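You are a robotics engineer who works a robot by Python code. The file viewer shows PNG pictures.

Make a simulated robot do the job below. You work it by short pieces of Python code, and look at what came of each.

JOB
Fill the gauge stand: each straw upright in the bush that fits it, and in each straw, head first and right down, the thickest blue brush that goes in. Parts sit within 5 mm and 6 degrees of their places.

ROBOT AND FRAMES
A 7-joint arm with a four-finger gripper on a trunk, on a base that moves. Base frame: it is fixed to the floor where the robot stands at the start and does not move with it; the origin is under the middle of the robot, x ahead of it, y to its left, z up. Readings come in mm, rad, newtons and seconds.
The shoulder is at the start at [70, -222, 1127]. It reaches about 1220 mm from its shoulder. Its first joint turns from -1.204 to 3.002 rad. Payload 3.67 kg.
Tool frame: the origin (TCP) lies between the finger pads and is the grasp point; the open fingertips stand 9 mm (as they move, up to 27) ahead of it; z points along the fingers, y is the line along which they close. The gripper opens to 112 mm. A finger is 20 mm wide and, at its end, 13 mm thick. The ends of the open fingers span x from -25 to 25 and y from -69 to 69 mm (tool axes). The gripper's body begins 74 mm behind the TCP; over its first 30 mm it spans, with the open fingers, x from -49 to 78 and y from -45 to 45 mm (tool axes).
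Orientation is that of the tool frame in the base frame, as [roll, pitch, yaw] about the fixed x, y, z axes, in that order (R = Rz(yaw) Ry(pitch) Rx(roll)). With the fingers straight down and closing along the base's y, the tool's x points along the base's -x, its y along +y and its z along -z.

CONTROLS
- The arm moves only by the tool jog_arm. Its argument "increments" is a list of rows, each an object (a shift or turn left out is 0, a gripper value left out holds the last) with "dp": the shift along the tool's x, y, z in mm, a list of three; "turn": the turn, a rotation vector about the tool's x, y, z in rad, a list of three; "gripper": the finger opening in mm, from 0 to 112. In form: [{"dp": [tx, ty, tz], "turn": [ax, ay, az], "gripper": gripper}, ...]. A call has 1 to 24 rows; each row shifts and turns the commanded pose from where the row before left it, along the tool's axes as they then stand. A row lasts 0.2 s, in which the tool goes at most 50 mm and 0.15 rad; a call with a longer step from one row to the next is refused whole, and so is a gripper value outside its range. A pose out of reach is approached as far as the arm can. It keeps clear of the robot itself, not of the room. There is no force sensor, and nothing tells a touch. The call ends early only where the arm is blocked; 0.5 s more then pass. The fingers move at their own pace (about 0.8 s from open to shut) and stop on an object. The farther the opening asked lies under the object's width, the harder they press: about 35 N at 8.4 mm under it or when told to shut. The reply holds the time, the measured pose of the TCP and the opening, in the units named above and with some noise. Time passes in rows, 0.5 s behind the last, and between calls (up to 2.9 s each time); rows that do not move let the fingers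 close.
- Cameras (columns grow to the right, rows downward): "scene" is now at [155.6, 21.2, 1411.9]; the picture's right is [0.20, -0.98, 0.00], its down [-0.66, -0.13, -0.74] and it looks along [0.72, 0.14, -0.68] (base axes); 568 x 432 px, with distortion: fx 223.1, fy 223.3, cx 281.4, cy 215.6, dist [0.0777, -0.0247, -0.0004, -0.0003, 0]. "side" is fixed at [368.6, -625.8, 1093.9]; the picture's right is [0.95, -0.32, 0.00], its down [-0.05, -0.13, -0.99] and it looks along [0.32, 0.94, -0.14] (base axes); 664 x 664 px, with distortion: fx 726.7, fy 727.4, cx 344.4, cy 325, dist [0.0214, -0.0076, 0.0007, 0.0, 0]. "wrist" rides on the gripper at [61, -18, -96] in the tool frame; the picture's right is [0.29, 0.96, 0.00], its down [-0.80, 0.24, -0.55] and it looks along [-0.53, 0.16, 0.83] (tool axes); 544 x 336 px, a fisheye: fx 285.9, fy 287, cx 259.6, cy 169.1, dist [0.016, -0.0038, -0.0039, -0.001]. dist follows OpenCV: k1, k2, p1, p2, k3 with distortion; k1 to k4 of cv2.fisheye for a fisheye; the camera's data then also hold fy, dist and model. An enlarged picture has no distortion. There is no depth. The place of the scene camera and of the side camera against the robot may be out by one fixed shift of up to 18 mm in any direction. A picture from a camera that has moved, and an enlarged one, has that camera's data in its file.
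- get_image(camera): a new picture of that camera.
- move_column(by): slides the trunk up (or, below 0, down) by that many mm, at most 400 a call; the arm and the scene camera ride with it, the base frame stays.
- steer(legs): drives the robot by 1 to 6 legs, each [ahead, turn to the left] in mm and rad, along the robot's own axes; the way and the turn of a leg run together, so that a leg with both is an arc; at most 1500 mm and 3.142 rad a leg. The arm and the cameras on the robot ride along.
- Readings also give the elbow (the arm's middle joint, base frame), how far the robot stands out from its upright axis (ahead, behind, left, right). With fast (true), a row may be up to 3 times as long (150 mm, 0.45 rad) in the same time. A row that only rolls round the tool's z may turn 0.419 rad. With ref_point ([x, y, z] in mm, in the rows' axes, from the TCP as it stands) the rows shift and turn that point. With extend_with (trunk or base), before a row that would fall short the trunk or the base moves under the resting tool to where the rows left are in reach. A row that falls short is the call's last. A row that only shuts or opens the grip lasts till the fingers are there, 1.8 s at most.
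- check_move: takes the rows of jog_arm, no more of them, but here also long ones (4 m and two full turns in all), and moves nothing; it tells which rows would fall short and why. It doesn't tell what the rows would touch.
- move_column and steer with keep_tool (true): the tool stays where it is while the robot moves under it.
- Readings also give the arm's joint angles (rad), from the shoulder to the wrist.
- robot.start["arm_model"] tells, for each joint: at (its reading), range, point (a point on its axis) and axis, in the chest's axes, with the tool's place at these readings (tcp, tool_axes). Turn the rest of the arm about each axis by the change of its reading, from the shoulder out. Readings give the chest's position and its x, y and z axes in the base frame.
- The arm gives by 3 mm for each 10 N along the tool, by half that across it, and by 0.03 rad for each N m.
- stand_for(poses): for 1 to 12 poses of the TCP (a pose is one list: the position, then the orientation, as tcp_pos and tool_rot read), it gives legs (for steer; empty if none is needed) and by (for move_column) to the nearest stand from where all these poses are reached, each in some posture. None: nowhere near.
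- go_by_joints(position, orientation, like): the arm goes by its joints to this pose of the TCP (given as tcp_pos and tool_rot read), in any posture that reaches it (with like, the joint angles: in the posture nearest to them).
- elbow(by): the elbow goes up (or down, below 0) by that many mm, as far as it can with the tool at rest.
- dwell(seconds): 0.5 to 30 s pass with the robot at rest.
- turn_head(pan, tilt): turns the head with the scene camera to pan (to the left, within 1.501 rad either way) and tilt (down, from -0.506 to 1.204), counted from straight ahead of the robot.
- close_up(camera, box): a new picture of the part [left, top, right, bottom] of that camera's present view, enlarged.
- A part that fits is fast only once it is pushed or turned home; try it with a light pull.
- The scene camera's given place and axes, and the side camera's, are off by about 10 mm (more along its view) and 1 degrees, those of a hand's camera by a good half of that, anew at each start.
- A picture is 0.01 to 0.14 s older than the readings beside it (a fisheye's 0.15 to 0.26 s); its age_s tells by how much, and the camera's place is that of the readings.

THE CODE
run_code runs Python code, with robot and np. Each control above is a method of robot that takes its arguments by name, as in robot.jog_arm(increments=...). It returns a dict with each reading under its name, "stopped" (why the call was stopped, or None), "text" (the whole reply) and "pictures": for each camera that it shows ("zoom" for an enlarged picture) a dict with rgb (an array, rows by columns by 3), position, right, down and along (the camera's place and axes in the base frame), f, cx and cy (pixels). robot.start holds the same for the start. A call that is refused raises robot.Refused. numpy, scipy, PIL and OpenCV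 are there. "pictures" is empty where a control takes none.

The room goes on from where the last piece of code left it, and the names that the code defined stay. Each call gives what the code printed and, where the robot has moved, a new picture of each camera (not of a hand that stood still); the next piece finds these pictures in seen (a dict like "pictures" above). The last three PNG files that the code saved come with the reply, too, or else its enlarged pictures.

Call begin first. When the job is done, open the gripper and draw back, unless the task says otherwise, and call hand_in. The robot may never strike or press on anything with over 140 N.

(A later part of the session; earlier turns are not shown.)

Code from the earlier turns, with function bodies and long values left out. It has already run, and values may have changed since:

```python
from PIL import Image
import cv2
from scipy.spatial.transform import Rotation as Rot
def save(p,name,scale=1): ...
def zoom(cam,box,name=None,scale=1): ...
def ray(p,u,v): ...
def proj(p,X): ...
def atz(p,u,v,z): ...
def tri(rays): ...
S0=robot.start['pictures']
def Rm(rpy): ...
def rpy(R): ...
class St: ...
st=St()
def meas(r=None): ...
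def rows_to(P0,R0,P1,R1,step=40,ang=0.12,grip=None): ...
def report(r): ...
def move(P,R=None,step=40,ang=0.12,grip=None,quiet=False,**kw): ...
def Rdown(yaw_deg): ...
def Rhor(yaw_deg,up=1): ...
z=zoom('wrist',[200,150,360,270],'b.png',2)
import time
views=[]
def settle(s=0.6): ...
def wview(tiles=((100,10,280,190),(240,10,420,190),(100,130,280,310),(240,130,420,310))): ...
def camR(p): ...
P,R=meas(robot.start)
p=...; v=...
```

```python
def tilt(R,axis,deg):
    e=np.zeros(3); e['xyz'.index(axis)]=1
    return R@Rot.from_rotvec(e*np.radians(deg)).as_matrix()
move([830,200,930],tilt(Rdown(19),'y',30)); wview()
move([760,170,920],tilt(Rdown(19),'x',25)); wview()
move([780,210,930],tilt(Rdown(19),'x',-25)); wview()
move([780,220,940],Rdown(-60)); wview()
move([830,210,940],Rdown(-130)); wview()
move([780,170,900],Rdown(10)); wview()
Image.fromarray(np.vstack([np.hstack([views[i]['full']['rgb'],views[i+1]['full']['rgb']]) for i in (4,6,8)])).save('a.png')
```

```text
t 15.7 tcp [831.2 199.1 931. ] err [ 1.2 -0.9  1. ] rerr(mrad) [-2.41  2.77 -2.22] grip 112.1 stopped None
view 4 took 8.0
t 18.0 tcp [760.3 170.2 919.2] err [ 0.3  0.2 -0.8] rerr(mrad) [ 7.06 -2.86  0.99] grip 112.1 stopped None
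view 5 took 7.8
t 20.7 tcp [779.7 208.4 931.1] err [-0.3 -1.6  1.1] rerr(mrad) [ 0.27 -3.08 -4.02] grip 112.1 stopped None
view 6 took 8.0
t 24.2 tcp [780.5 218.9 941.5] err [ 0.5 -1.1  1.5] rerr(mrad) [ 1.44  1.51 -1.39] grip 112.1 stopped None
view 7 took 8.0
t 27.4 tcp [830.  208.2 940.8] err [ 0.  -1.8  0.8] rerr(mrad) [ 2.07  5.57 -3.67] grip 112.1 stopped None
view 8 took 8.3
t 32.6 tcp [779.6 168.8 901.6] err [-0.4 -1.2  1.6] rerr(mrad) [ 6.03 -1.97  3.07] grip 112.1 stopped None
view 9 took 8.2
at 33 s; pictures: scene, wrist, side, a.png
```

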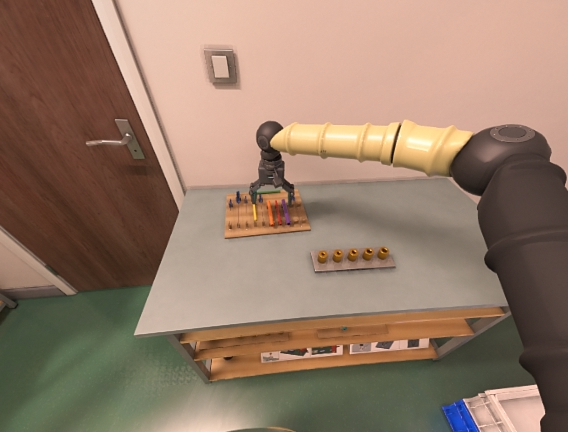

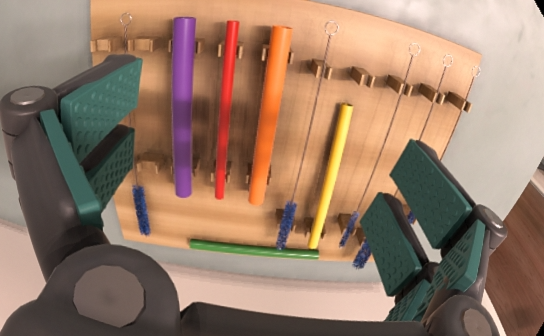

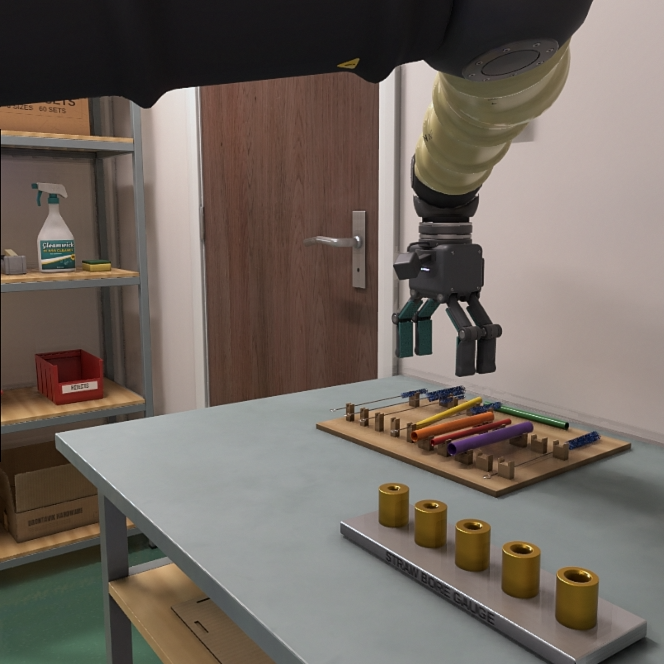

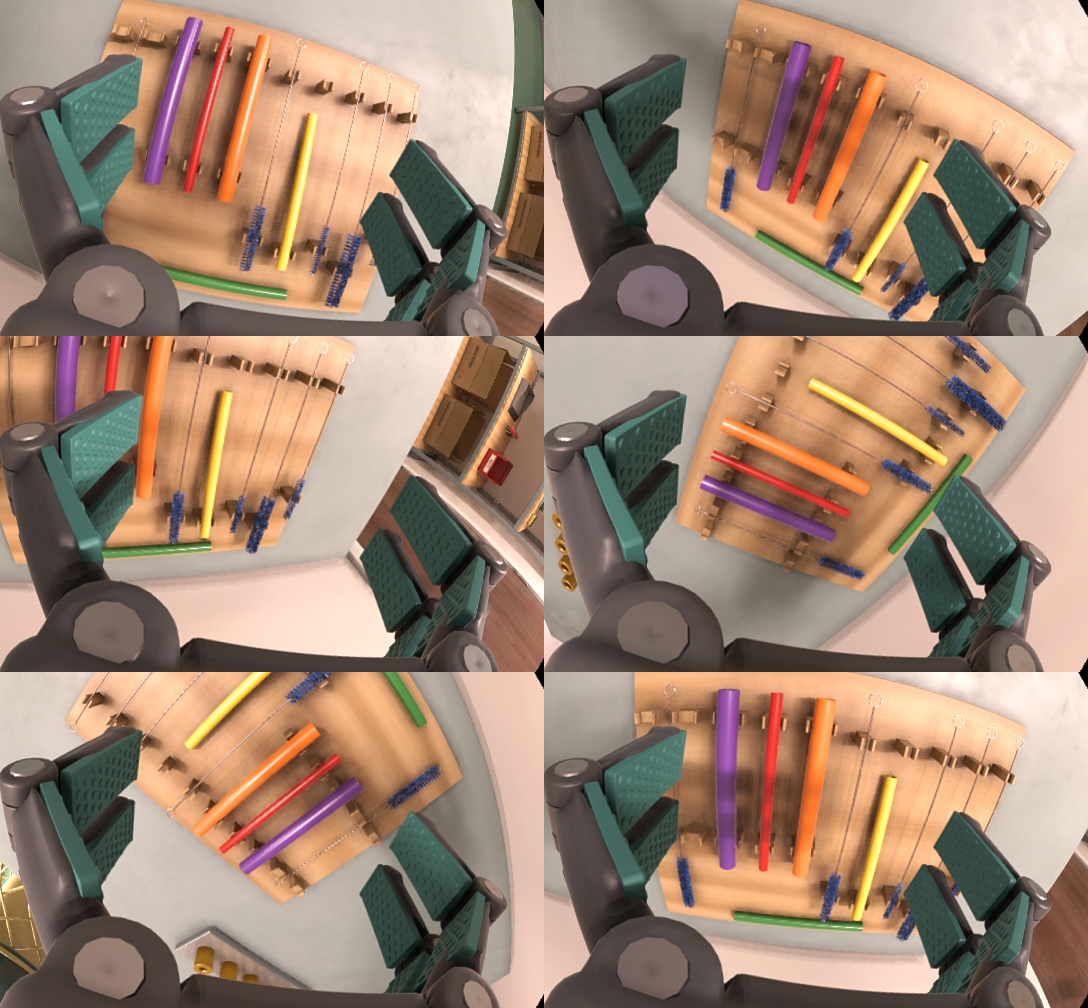

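```python
from scipy import ndimage as ndi
from scipy.optimize import least_squares
def masks(rgb):
    hsv=cv2.cvtColor(cv2.GaussianBlur(rgb,(0,0),0.7),cv2.COLOR_RGB2HSV).astype(float)
    H,S,V=hsv[...,0]*2,hsv[...,1]/255,hsv[...,2]/255
    m={'purple':(H>255)&(H<320)&(S>0.25),
       'red':((H>345)|(H<9))&(S>0.58)&(V>0.3),
       'orange':(H>12)&(H<33)&(S>0.62)&(V>0.65),
       'yellow':(H>40)&(H<64)&(S>0.42)&(V>0.55),
       'green':(H>80)&(H<135)&(S>0.3)}
    out={}
    for k,a in m.items():
        a=ndi.binary_opening(a,iterations=2); a=ndi.binary_closing(np.pad(a,6,mode='edge'),iterations=4)[6:-6,6:-6]
        l,n=ndi.label(a)
        if n:
            s=ndi.sum(a,l,range(1,n+1)); i=np.argmax(s)
            if s[i]>900: out[k]=ndi.binary_fill_holes(l==i+1)
    return out
def edgepts(rgb,mask,step=6,w=4):
    cs,_=cv2.findContours(mask.astype(np.uint8),cv2.RETR_EXTERNAL,cv2.CHAIN_APPROX_NONE)
    c=max(cs,key=len)[:,0,:].astype(float)
    g=ndi.gaussian_filter(mask.astype(float),3); gy,gx=np.gradient(g)
    im=cv2.GaussianBlur(rgb.astype(np.float32),(0,0),0.8)
    pts=[];Hh,W=mask.shape
    ts=np.arange(-w,w+0.01,0.25)
    for u,v in c[::step]:
        if u<8 or v<8 or u>W-9 or v>Hh-9: continue
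        n=-np.array([gx[int(v),int(u)],gy[int(v),int(u)]]); 
        if np.linalg.norm(n)<1e-6: continue
        n/=np.linalg.norm(n)
        pr=np.stack([ndi.map_coordinates(im[...,k],[v+ts*n[1],u+ts*n[0]],order=1) for k in range(3)],1)
        d=np.linalg.norm(np.gradient(pr,axis=0),axis=1); d=ndi.gaussian_filter1d(d,2)
        i=np.argmax(d)
        if i<2 or i>len(ts)-3: continue
        ww=np.maximum(d-0.6*d[i],0)*(abs(ts-ts[i])<1.6); t=(ww*ts).sum()/ww.sum()
        pts.append([u+t*n[0],v+t*n[1]])
    return np.array(pts)
def camrays(p,pts):
    d=np.column_stack([(pts[:,0]-p['cx'])/p['f'],(pts[:,1]-p['cy'])/p['f'],np.ones(len(pts))]); return d/np.linalg.norm(d,axis=1)[:,None]
obs=[];dbg=[]
for i,v in enumerate(views):
    for j,z in enumerate(v['z']):
        im=z['rgb'].copy()
        for k,m in masks(z['rgb']).items():
            pts=edgepts(z['rgb'],m)
            if len(pts)<10: continue
            obs.append((i,k,camrays(z,pts)))
            for u,w in pts: cv2.circle(im,(int(round(u)),int(round(w))),1,(0,255,255),-1)
        if i in (1,7): dbg.append(im)
Image.fromarray(np.vstack([np.hstack(dbg[0:2]),np.hstack(dbg[2:4])])).save('a.png')
Image.fromarray(np.vstack([np.hstack(dbg[4:6]),np.hstack(dbg[6:8])])).save('b.png')
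print(len(obs),sum(len(o[2]) for o in obs))
for z in views[1]['z']: print(z['f'],z['cx'],z['cy'],z['along']*100)
```

```text
121 7572
695.1 488.6 486.5 [ 44.78  32.09 -83.46]
693.9 52.6 486.4 [ 44.78  32.09 -83.46]
714.9 488.4 111.6 [ 44.78  32.09 -83.46]
713.7 52.8 111.5 [ 44.78  32.09 -83.46]
at 33 s; pictures: a.png, b.png
```

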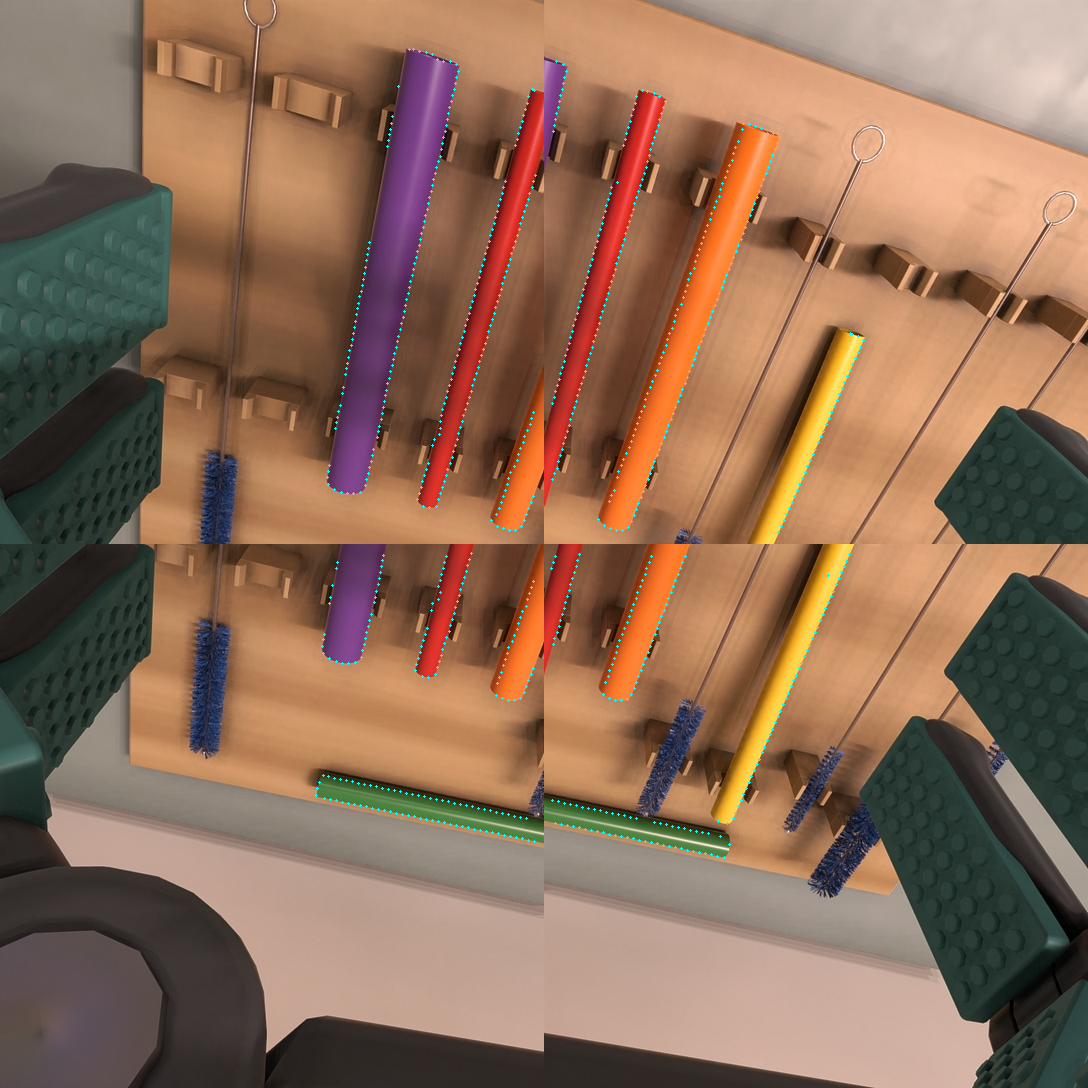

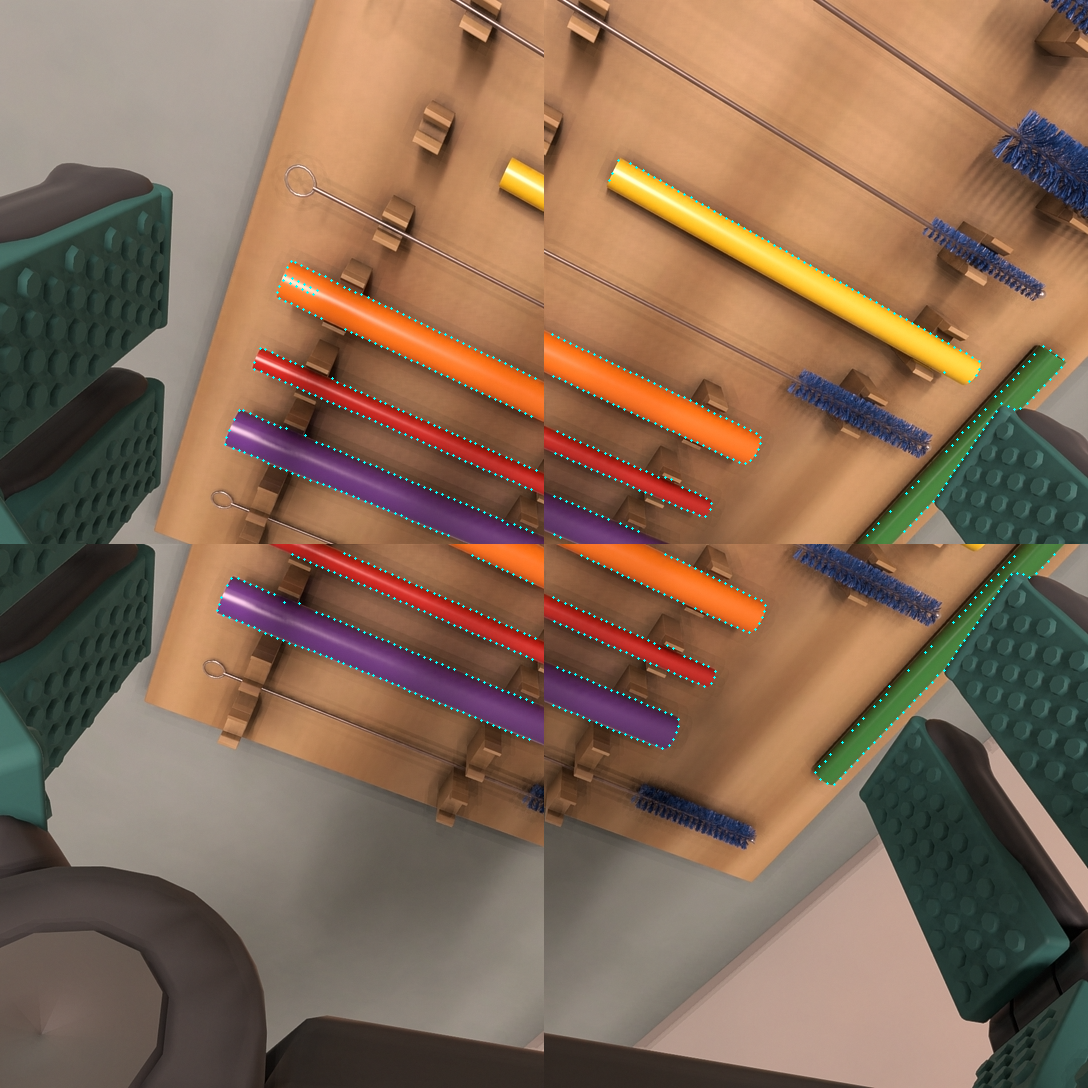

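```python
def cyl_sdf_ray(o,d,A,B,r):
    # signed miss distance of rays (o: n x3 or 3, d: n x 3) to finite cylinder
    L=np.linalg.norm(B-A); a=(B-A)/L; C=(A+B)/2
    oc=o-C; oc=np.broadcast_to(oc,d.shape)
    oa=oc@a; da=d@a
    op=oc-np.outer(oa,a); dp=d-np.outer(da,a)
    c0=(op*op).sum(1);c1=(op*dp).sum(1);c2=(dp*dp).sum(1)
    tm=-(oc*d).sum(1)
    lo=tm-L*0.6-r;hi=tm+L*0.6+r
    def f(t):
        q1=np.sqrt(np.maximum(c0+2*c1*t+c2*t*t,0))-r; q2=np.abs(oa+da*t)-L/2
        return np.minimum(np.maximum(q1,q2),0)+np.hypot(np.maximum(q1,0),np.maximum(q2,0))
    g=0.381966
    for _ in range(42):
        m1=lo+g*(hi-lo);m2=hi-g*(hi-lo)
        s=f(m1)<f(m2); hi=np.where(s,m2,hi); lo=np.where(s,lo,m1)
    return f((lo+hi)/2)
# initial guesses from view 9 / view 7 full pictures
f9=views[9]['full'];f7=views[7]['full']
init={'purple':((184,17),(183,197),(159,146),(290,200),8.5),'red':((233,21),(220,199),(168,118),(305,178),4.5),'orange':((282,27),(256,204),(180,88),(323,154),7.5),
      'yellow':((346,104),(314,248),(267,47),(401,126),5),'green':((190,244),(319,255),(348,215),(425,121),6)}
cyl0={}
for k,(a9,b9,a7,b7,r) in init.items():
    A,ea=tri([ray(f9,*a9),ray(f7,*a7)]);B,eb=tri([ray(f9,*b9),ray(f7,*b7)])
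    cyl0[k]=np.r_[A,B,r]; print(k,A,B,ea,eb,np.linalg.norm(A-B))
keys=list(cyl0)
Rtc0=views[1]['R'].T@camR(views[1]['full']); u_,_,vt_=np.linalg.svd(Rtc0); Rtc0=u_@vt_; ptc0=np.array([61,-18.5,-95.5])
def orth(M):
    u,_,vt=np.linalg.svd(M); return u@vt
def campose(v,x,mode):
    if mode=='cam':
        Rc=orth(camR(v['full'])); Rt=Rc@Rtc0.T
        return v['full']['position']+Rt@x[:3], Rt@Rot.from_rotvec(x[3:6]/1000).as_matrix()@Rtc0
    return v['P']+v['R']@(ptc0+x[:3]), v['R']@Rot.from_rotvec(x[3:6]/1000).as_matrix()@Rtc0
byk={k:[(i,d[::2]) for i,kk,d in obs if kk==k] for k in keys}
def resid(x,mode,ret=False):
    cp=[campose(v,x,mode) for v in views[:10]]
    out=[];idx=[]
    for n,k in enumerate(keys):
        c=x[6+7*n:13+7*n]
        O=np.vstack([np.broadcast_to(cp[i][0],d.shape) for i,d in byk[k]]);D=np.vstack([d@cp[i][1].T for i,d in byk[k]])
        out.append(cyl_sdf_ray(O,D,c[:3],c[3:6],c[6])); idx+= [np.full(len(d),i) for i,d in byk[k]]
    return (np.concatenate(out),np.concatenate(idx)) if ret else np.concatenate(out)
sol={}
for mode in ('cam','tcp'):
    x=np.r_[np.zeros(6),np.concatenate([cyl0[k] for k in keys])]
    for fs in (2,0.4):
        s=least_squares(resid,x,args=(mode,),loss='cauchy',f_scale=fs,diff_step=None,max_nfev=25,x_scale=1.0,jac=lambda x,m:np.column_stack([(resid(x+0.01*e,m)-r0)/0.01 for r0 in [resid(x,m)] for e in np.eye(len(x))])); x=s.x
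    r_,ix=resid(x,mode,True); sol[mode]=x
    print(mode,x[:6],'median',np.median(abs(r_)),[round(float(np.median(abs(r_[ix==i]))),2) for i in range(10)])
    for n,k in enumerate(keys):
        c=x[6+7*n:13+7*n]; print(k,c,'L',np.linalg.norm(c[:3]-c[3:6]).round(1))
```

```text
purple [758.35  99.52 795.35] [899.49 151.91 799.61] [2.73, 2.73] [0.27, 0.27] 150.60998211455072
red [746.73 131.87 798.26] [885.58 182.72 801.25] [2.28, 2.28] [1.21, 1.21] 147.90510624574907
orange [736.08 162.73 799.18] [874.81 213.44 802.69] [2.59, 2.59] [0.99, 0.99] 147.7506083282568
yellow [765.45 239.65 782.59] [897.77 290.18 809.05] [2.76, 2.76] [1.54, 1.54] 144.09662622660426
green [981.69 180.97 781.39] [923.74 317.57 790.92] [1.09, 1.09] [2.37, 2.37] 148.68268691868334
cam [-7.47 -0.52  4.73  6.61 -0.67 15.96] median 0.3101546192893243 [0.45, 0.2, 0.34, 0.33, 0.8, 0.21, 0.12, 0.23, 0.37, 0.23]
purple [760.5  102.72 807.79 891.45 147.12 807.68   7.1 ] L 138.3
red [750.54 131.85 807.92 881.62 176.3  807.84   3.83] L 138.4
orange [740.1  161.37 810.96 870.73 205.58 810.29   5.4 ] L 137.9
yellow [768.98 233.91 793.15 897.49 279.55 810.48   3.64] L 137.5
green [964.48 173.84 796.92 922.75 305.07 794.75   4.64] L 137.7
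tcp [-4.01 -1.13  4.76  4.84 -9.12  4.91] median 0.2994875884320247 [0.25, 0.33, 0.55, 0.21, 0.52, 0.15, 0.24, 0.24, 0.24, 0.34]
purple [759.42 102.14 808.28 891.11 147.88 807.89   7.08] L 139.4
red [749.07 131.14 808.15 880.76 177.29 808.12   3.82] L 139.5
orange [738.58 160.8  809.14 869.52 206.51 810.62   5.49] L 138.7
yellow [767.14 232.73 795.42 896.43 281.36 810.88   3.89] L 139.0
green [969.02 175.7  794.08 923.85 308.95 792.9    4.7 ] L 140.7
at 33 s; pictures: none, as the robot has not moved
```

```python
def withpose(p,pos,Rc):
    q=dict(p); q['position']=np.array(pos); q['right'],q['down'],q['along']=Rc[:,0],Rc[:,1],Rc[:,2]; return q
def projn(p,X):
    c=(np.asarray(X,float)-p['position'])@camR(p)
    return np.stack([p['f']*c[...,0]/c[...,2]+p['cx'],p['f']*c[...,1]/c[...,2]+p['cy']],-1)
def samp(p,X,blur=0):
    uv=projn(p,X).astype(np.float32)
    sh=uv.shape[:-1]; uv2=uv.reshape(sh[0],-1,2)
    im=p['rgb'].astype(np.float32)
    if blur: im=cv2.GaussianBlur(im,(0,0),blur)
    out=cv2.remap(im,uv2[...,0],uv2[...,1],cv2.INTER_CUBIC).reshape(*sh,3)
    H,W=im.shape[:2]
    ok=(uv[...,0]>2)&(uv[...,0]<W-3)&(uv[...,1]>2)&(uv[...,1]<H-3)
    return out,ok
a19=np.radians(19.3); eu=np.array([np.cos(a19),np.sin(a19),0]); ev=np.array([-np.sin(a19),np.cos(a19),0]); ez=np.array([0,0,1.])
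def uvz(X): X=np.asarray(X); return np.stack([X@eu,X@ev,X@ez],-1)
def W(u,v,z): return u*eu+v*ev+z*ez
def ortho(ps,z,u0,u1,v0,v1,s=3,grid=20):
    U,V=np.meshgrid(np.arange(u1,u0,-1/s),np.arange(v1,v0,-1/s),indexing='ij')
    X=U[...,None]*eu+V[...,None]*ev+z*ez
    im=np.zeros(U.shape+(3,),np.float32)
    for p in ps:
        o,ok=samp(p,X); im[ok]=o[ok]
    im=np.clip(im,0,255).astype(np.uint8).copy()
    if grid:
        for u in range(int(np.ceil(u0/grid))*grid,int(u1),grid):
            y=int(round((u1-u)*s)); cv2.line(im,(0,y),(12,y),(255,255,255),1); cv2.putText(im,str(u),(14,y+4),0,0.4,(255,255,255),1)
        for v in range(int(np.ceil(v0/grid))*grid,int(v1),grid):
            x=int(round((v1-v)*s)); cv2.line(im,(x,0),(x,12),(255,255,255),1); cv2.putText(im,str(v),(x-12,24),0,0.4,(255,255,255),1)
    return im
def vz(i,mode='tcp'):
    pos,Rc=campose(views[i],sol[mode],mode); return [withpose(z,pos,Rc) for z in views[i]['z']]
save(ortho(vz(4),806,690,1000,-250,110),'a.png')
save(ortho(vz(1),790,690,1000,-250,110),'b.png')
for n,k in enumerate(keys):
    c=sol['tcp'][6+7*n:13+7*n]; print(k,uvz(c[:3]),uvz(c[3:6]))
```

```text
purple [ 750.49 -154.6   808.28] [ 889.91 -154.96  807.89]
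red [ 750.31 -123.81  808.15] [ 889.86 -123.77  808.12]
orange [750.22 -92.35 809.14] [888.91 -92.49 810.62]
yellow [800.94 -33.9  795.42] [939.05 -30.73 810.88]
green [ 972.63 -154.45  794.08] [974.05 -13.76 792.9 ]
at 33 s; pictures: a.png, b.png
```

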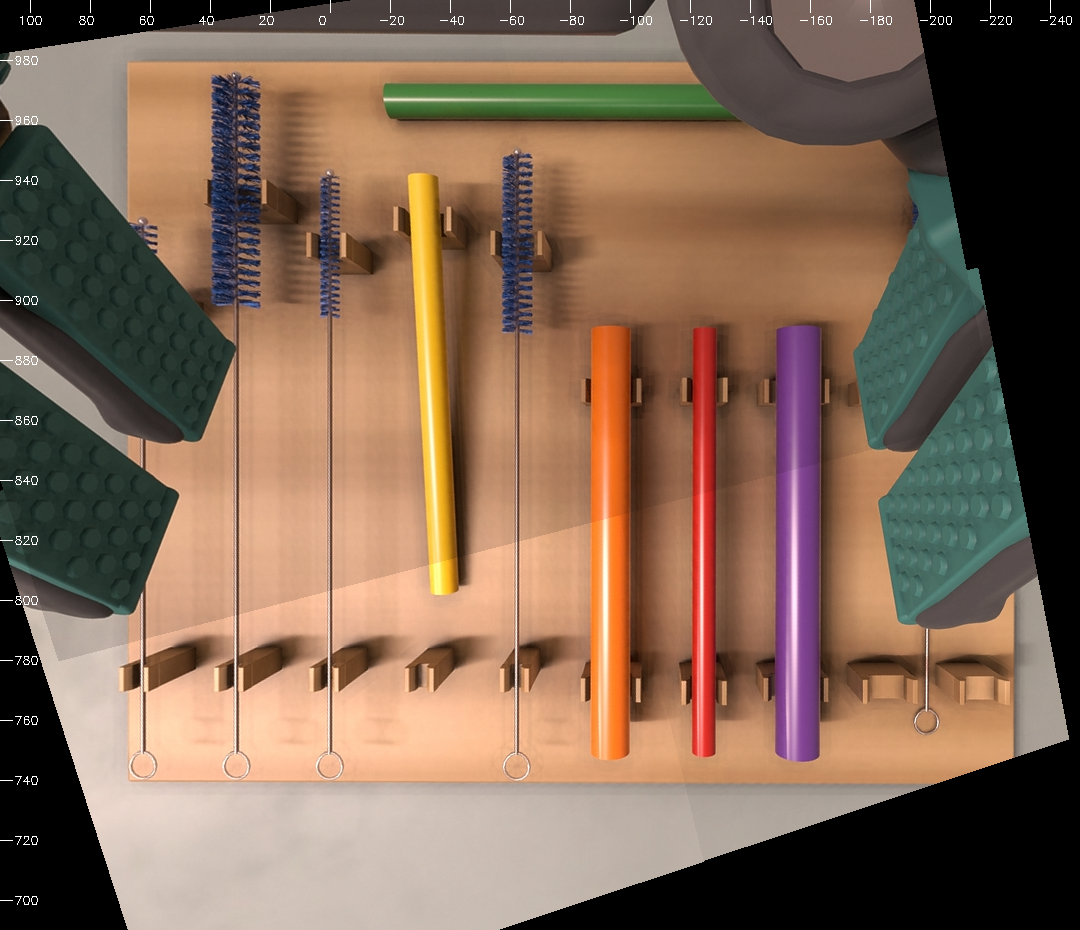

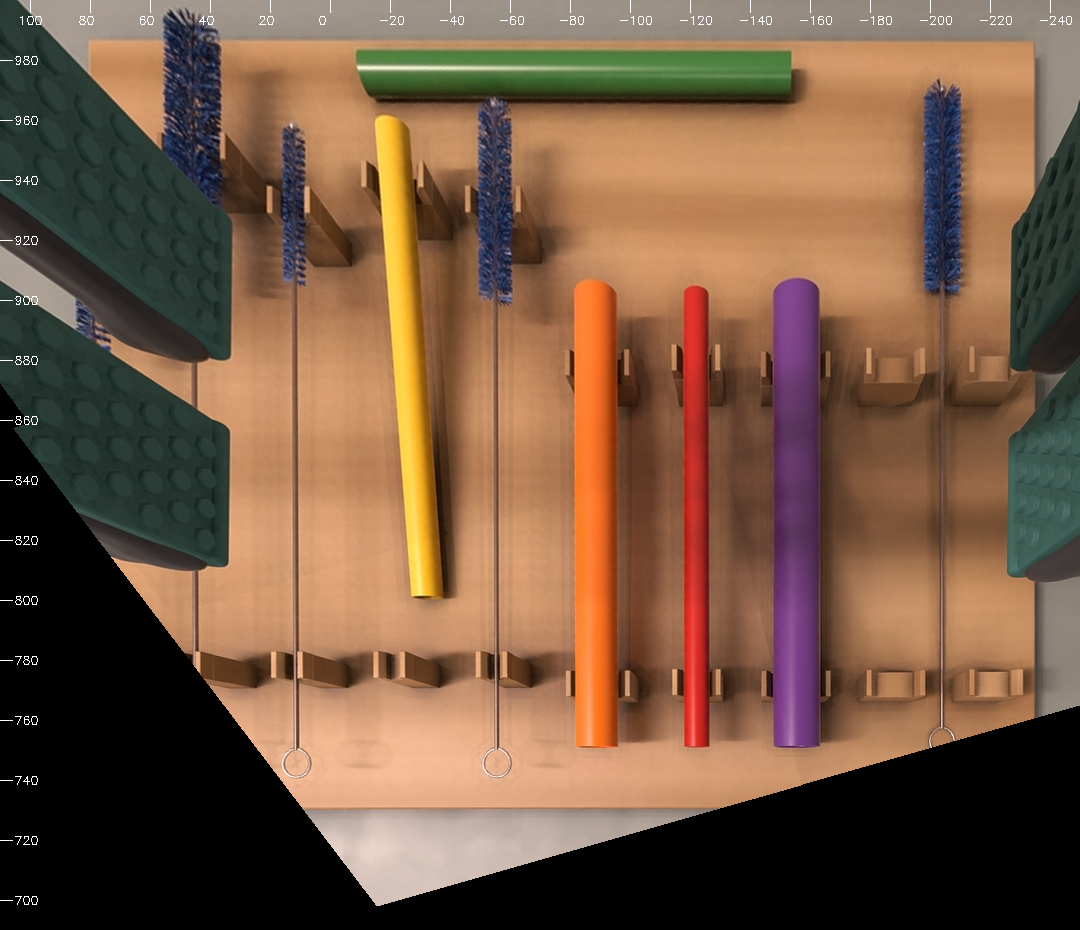

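```python
za=zoom('side',[405,405,485,465],'a.png',1.6)
zb=zoom('side',[530,400,620,465],'b.png',1.6)
zc=zoom('side',[390,370,500,430],'c.png',1.6)
for z in (za,zb,zc): print(z['f'],z['cx'],z['cy'])
```

```text
6040.6 -503.2 -580.2
5385.4 -1372.1 -461.5
4392.3 -275.4 -120.5
at 33 s; pictures: a.png, b.png, c.png
```

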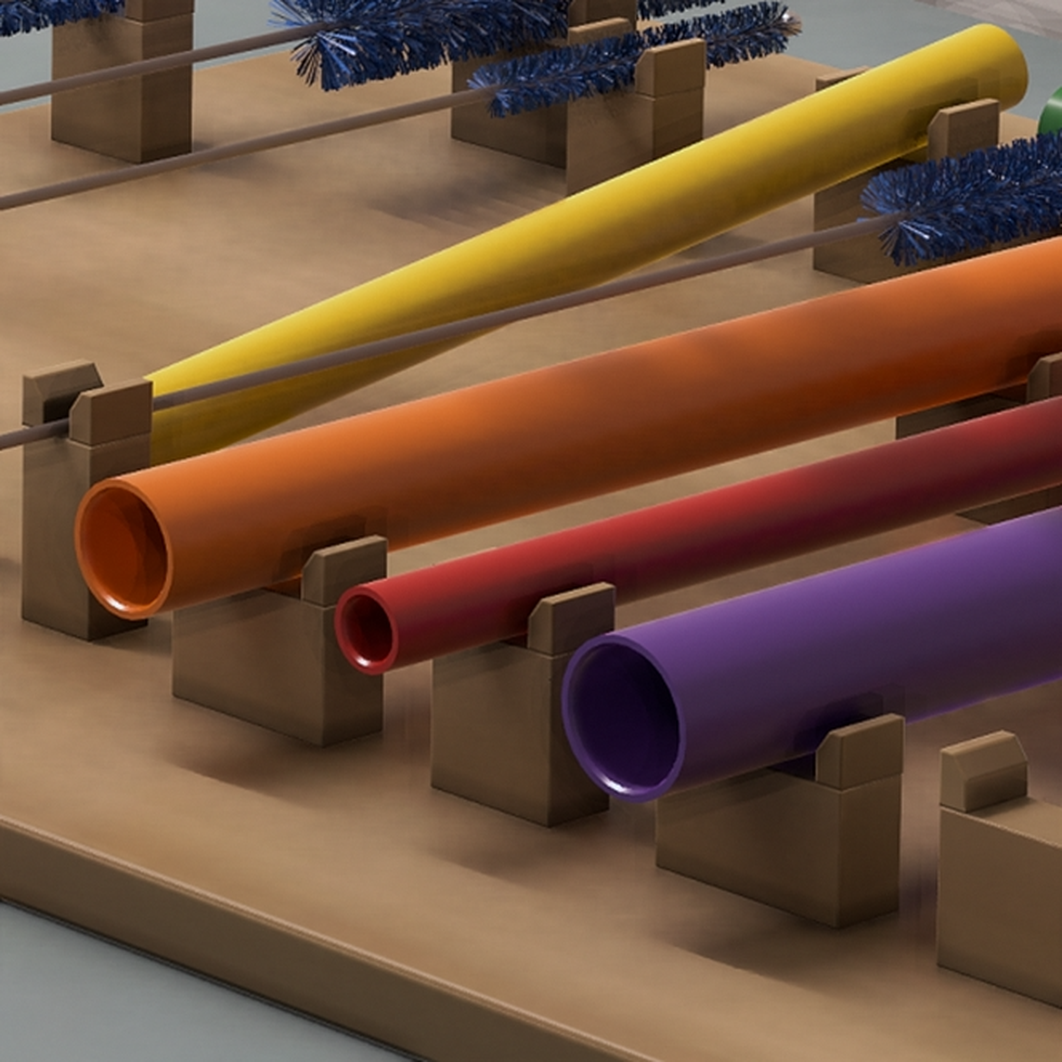

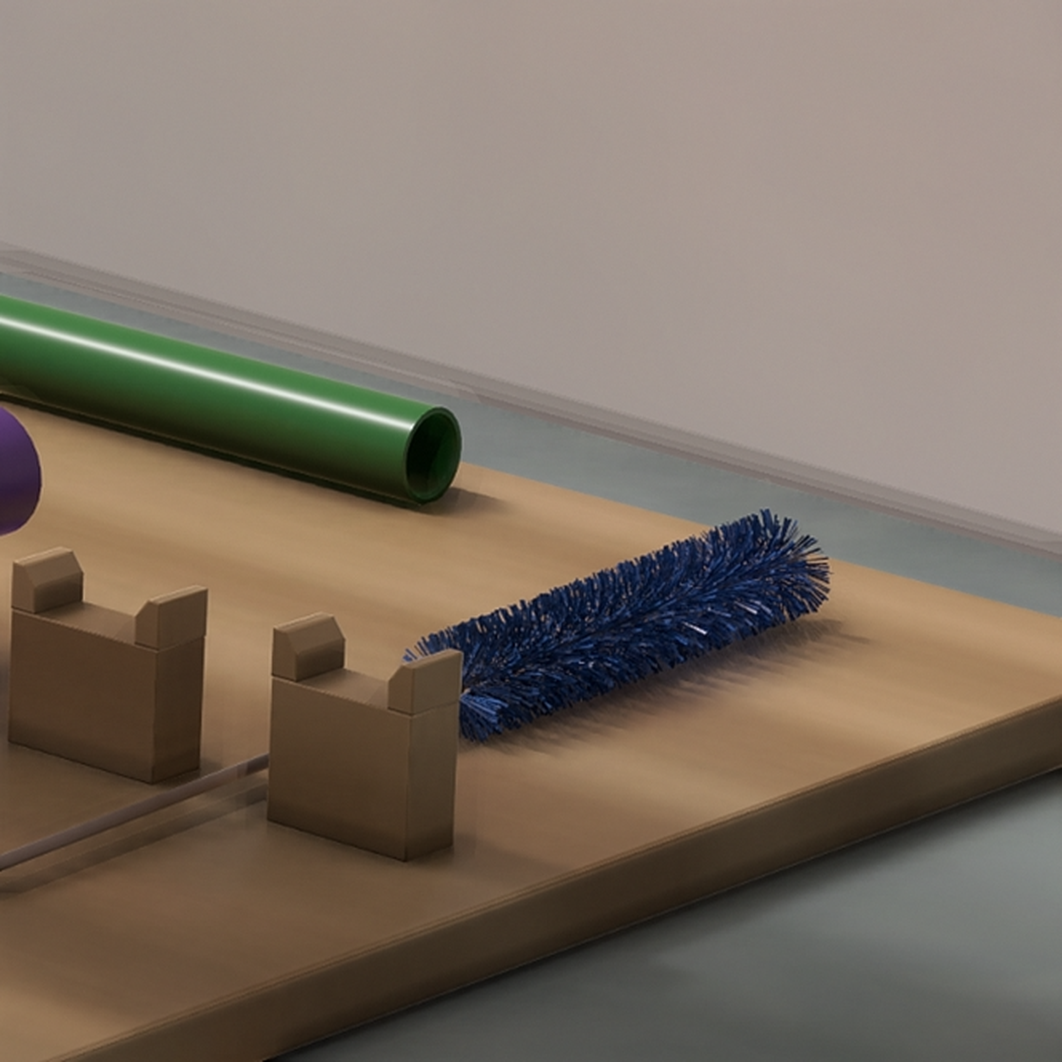

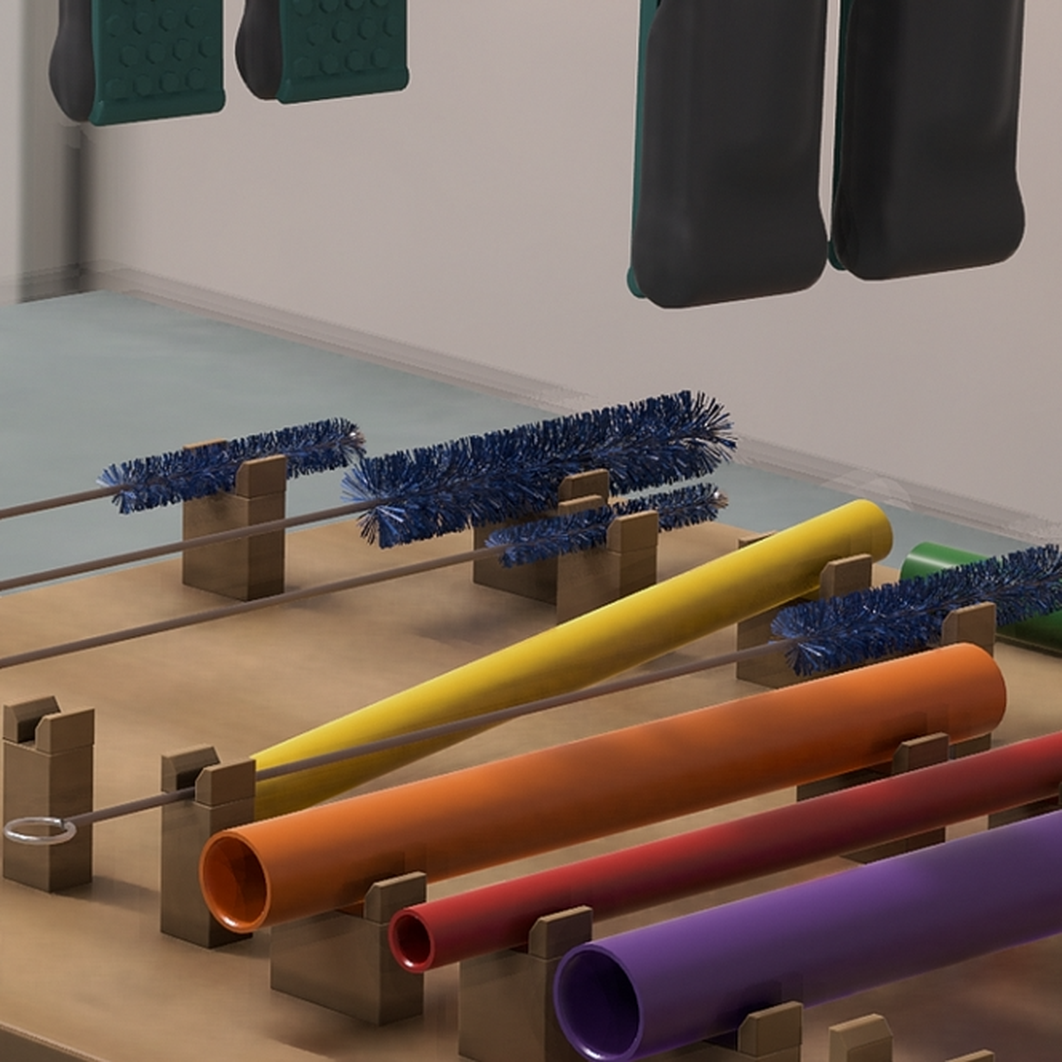

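```python
move([760,100,960],Rdown(-10))
move([600,-130,930],Rdown(10)); wview()
move([690,-130,930],Rdown(-60)); wview()
move([690,-90,930],Rdown(-161)); wview()
move([670,-90,920],Rdown(-119)); wview()
print(st.last['text'])
Image.fromarray(np.vstack([np.hstack([views[i]['full']['rgb'],views[i+1]['full']['rgb']]) for i in (10,12)])).save('a.png')
```

```text
t 34.2 tcp [760.2  99.6 961.7] err [ 0.2 -0.4  1.7] rerr(mrad) [ 6.84  0.82 -0.07] grip 112.1 stopped None
t 36.2 tcp [ 600.2 -132.8  930.4] err [ 0.2 -2.8  0.4] rerr(mrad) [ 5.22 -3.14  2.07] grip 112.1 stopped None
view 10 took 7.2
t 39.4 tcp [ 690.5 -132.1  930.7] err [ 0.5 -2.1  0.7] rerr(mrad) [4.26 0.63 3.6 ] grip 112.1 stopped None
view 11 took 7.4
t 43.5 tcp [690.9 -90.7 930.3] err [ 0.9 -0.7  0.3] rerr(mrad) [2.12 1.79 3.39] grip 112.1 stopped None
view 12 took 9.9
t 46.0 tcp [670.3 -90.6 921.5] err [ 0.3 -0.6  1.5] rerr(mrad) [ 4.1  -2.93  7.35] grip 112.1 stopped None
view 13 took 9.6
time_s: 46.6
tcp_pos: [670.6, -91.0, 921.3]
tool_rot: [-3.139, -0.005, 1.068]
grip_width: 112.1
joint angles: [1.916, 0.668, 1.173, 1.97, 1.758, 1.302, 0.155]
elbow: [480.4, -517.9, 1260.1]
trunk travel left (down, up): [-575.0, 265.0]
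robot x, y, heading: [-1.8, 1.3, 0.001]
stands out: [750.0, 280.0, 300.0, 607.0]
chest position: [0.9, -0.6, 1129.2]
chest axes: [[1.0, 0.0, -0.0002], [0.0, 1.0, 0.0004], [0.0002, -0.0004, 1.0]]
head pan, tilt: [0.199, 0.745]
at 47 s; pictures: scene, wrist, side, a.png
```

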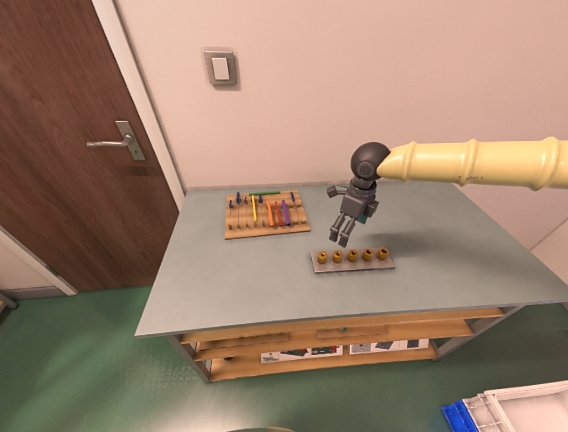

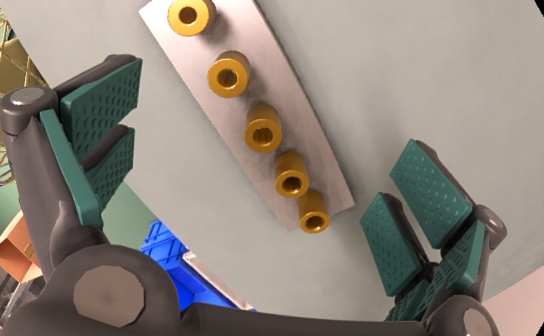

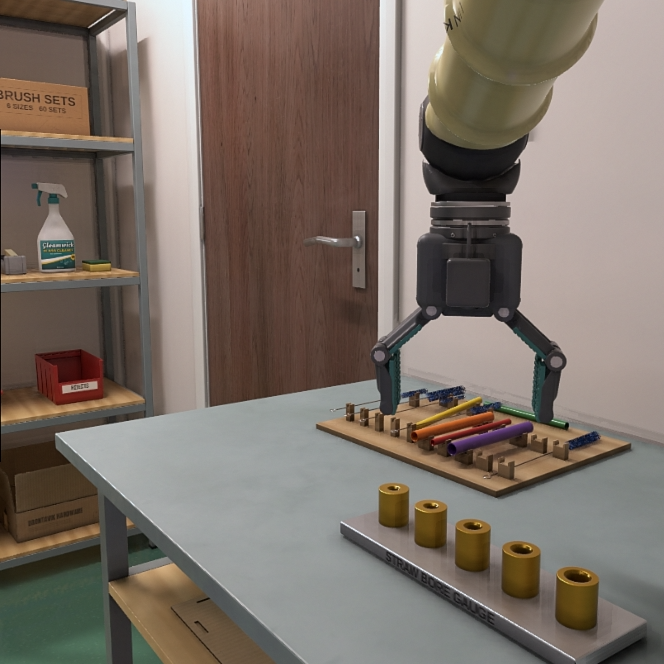

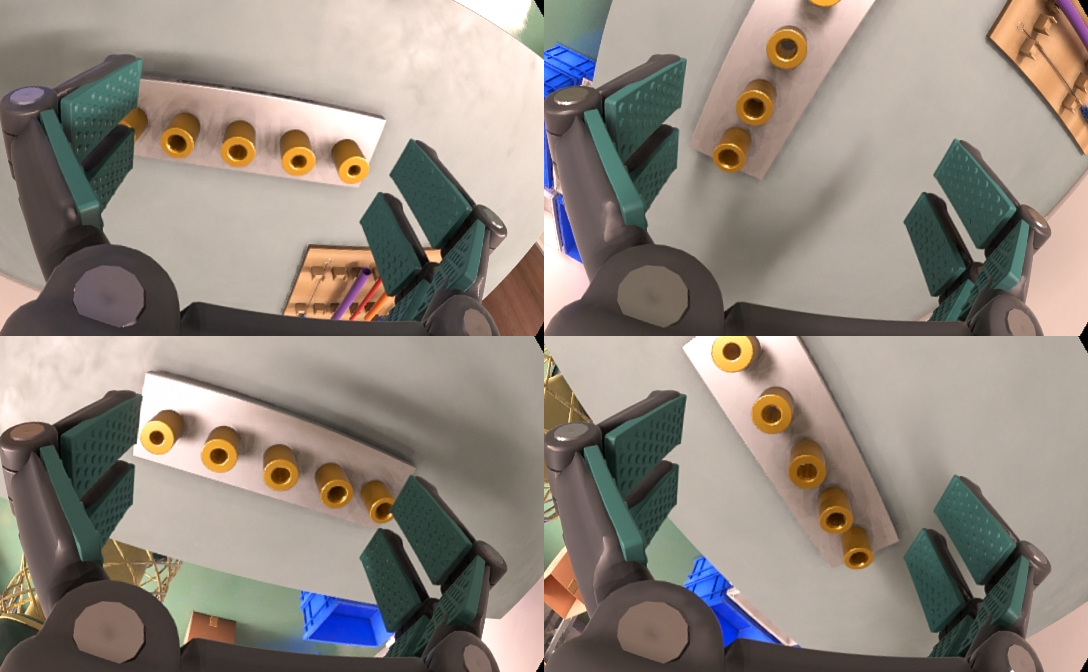

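```python
def grip(g,n=0,quiet=False):
    r=robot.jog_arm(increments=[{'gripper':float(g)}]+[{'dp':[0,0,0]}]*n); st.last=r
    if not quiet: report(r)
    return r
fing={}
for g in (112,40,20,0):
    grip(g,2)
    fing[g]={'side':zoom('side',[360,260,580,480]),'wrist':robot.get_image(camera='wrist')['pictures']['wrist'],'pose':meas(),'w':st.last['grip_width']}
    if g==0: fing[g]['wz']=zoom('wrist',[170,60,400,290],'c.png',2)
save(np.vstack([np.hstack([fing[112]['side']['rgb'],fing[40]['side']['rgb']]),np.hstack([fing[20]['side']['rgb'],fing[0]['side']['rgb']])]),'a.png')
save(np.vstack([np.hstack([fing[112]['wrist']['rgb'],fing[40]['wrist']['rgb']]),np.hstack([fing[20]['wrist']['rgb'],fing[0]['wrist']['rgb']])]),'b.png')
print({a:b for a,b in fing[0]['side'].items() if a!='rgb'})
```

```text
t 47.2 tcp [670.5 -91.  921.4] err [ 0.5 -1.   1.4] rerr(mrad) [ 5.63 -0.15  3.36] grip 112.1 stopped None
t 48.6 tcp [670.8 -91.  921.7] err [ 0.8 -1.   1.7] rerr(mrad) [6.11 0.73 3.36] grip 40.6 stopped None
t 49.6 tcp [670.7 -90.2 921.3] err [ 0.7 -0.2  1.3] rerr(mrad) [ 0.68 -0.84  4.35] grip 20.3 stopped None
t 50.6 tcp [670.7 -91.2 919.5] err [ 0.7 -1.2 -0.5] rerr(mrad) [1.64 0.91 4.35] grip 0.2 stopped None
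{'position': array([ 368.6, -625.8, 1093.9]), 'right': array([ 0.95, -0.32,  0.  ]), 'down': array([-0.05, -0.13, -0.99]), 'along': array([ 0.32,  0.94, -0.14]), 'f': 2196.9, 'cx': -47.0, 'cy': 196.3, 'age_s': 0.02}
at 51 s; pictures: scene, wrist, side, c.png, a.png, b.png
```

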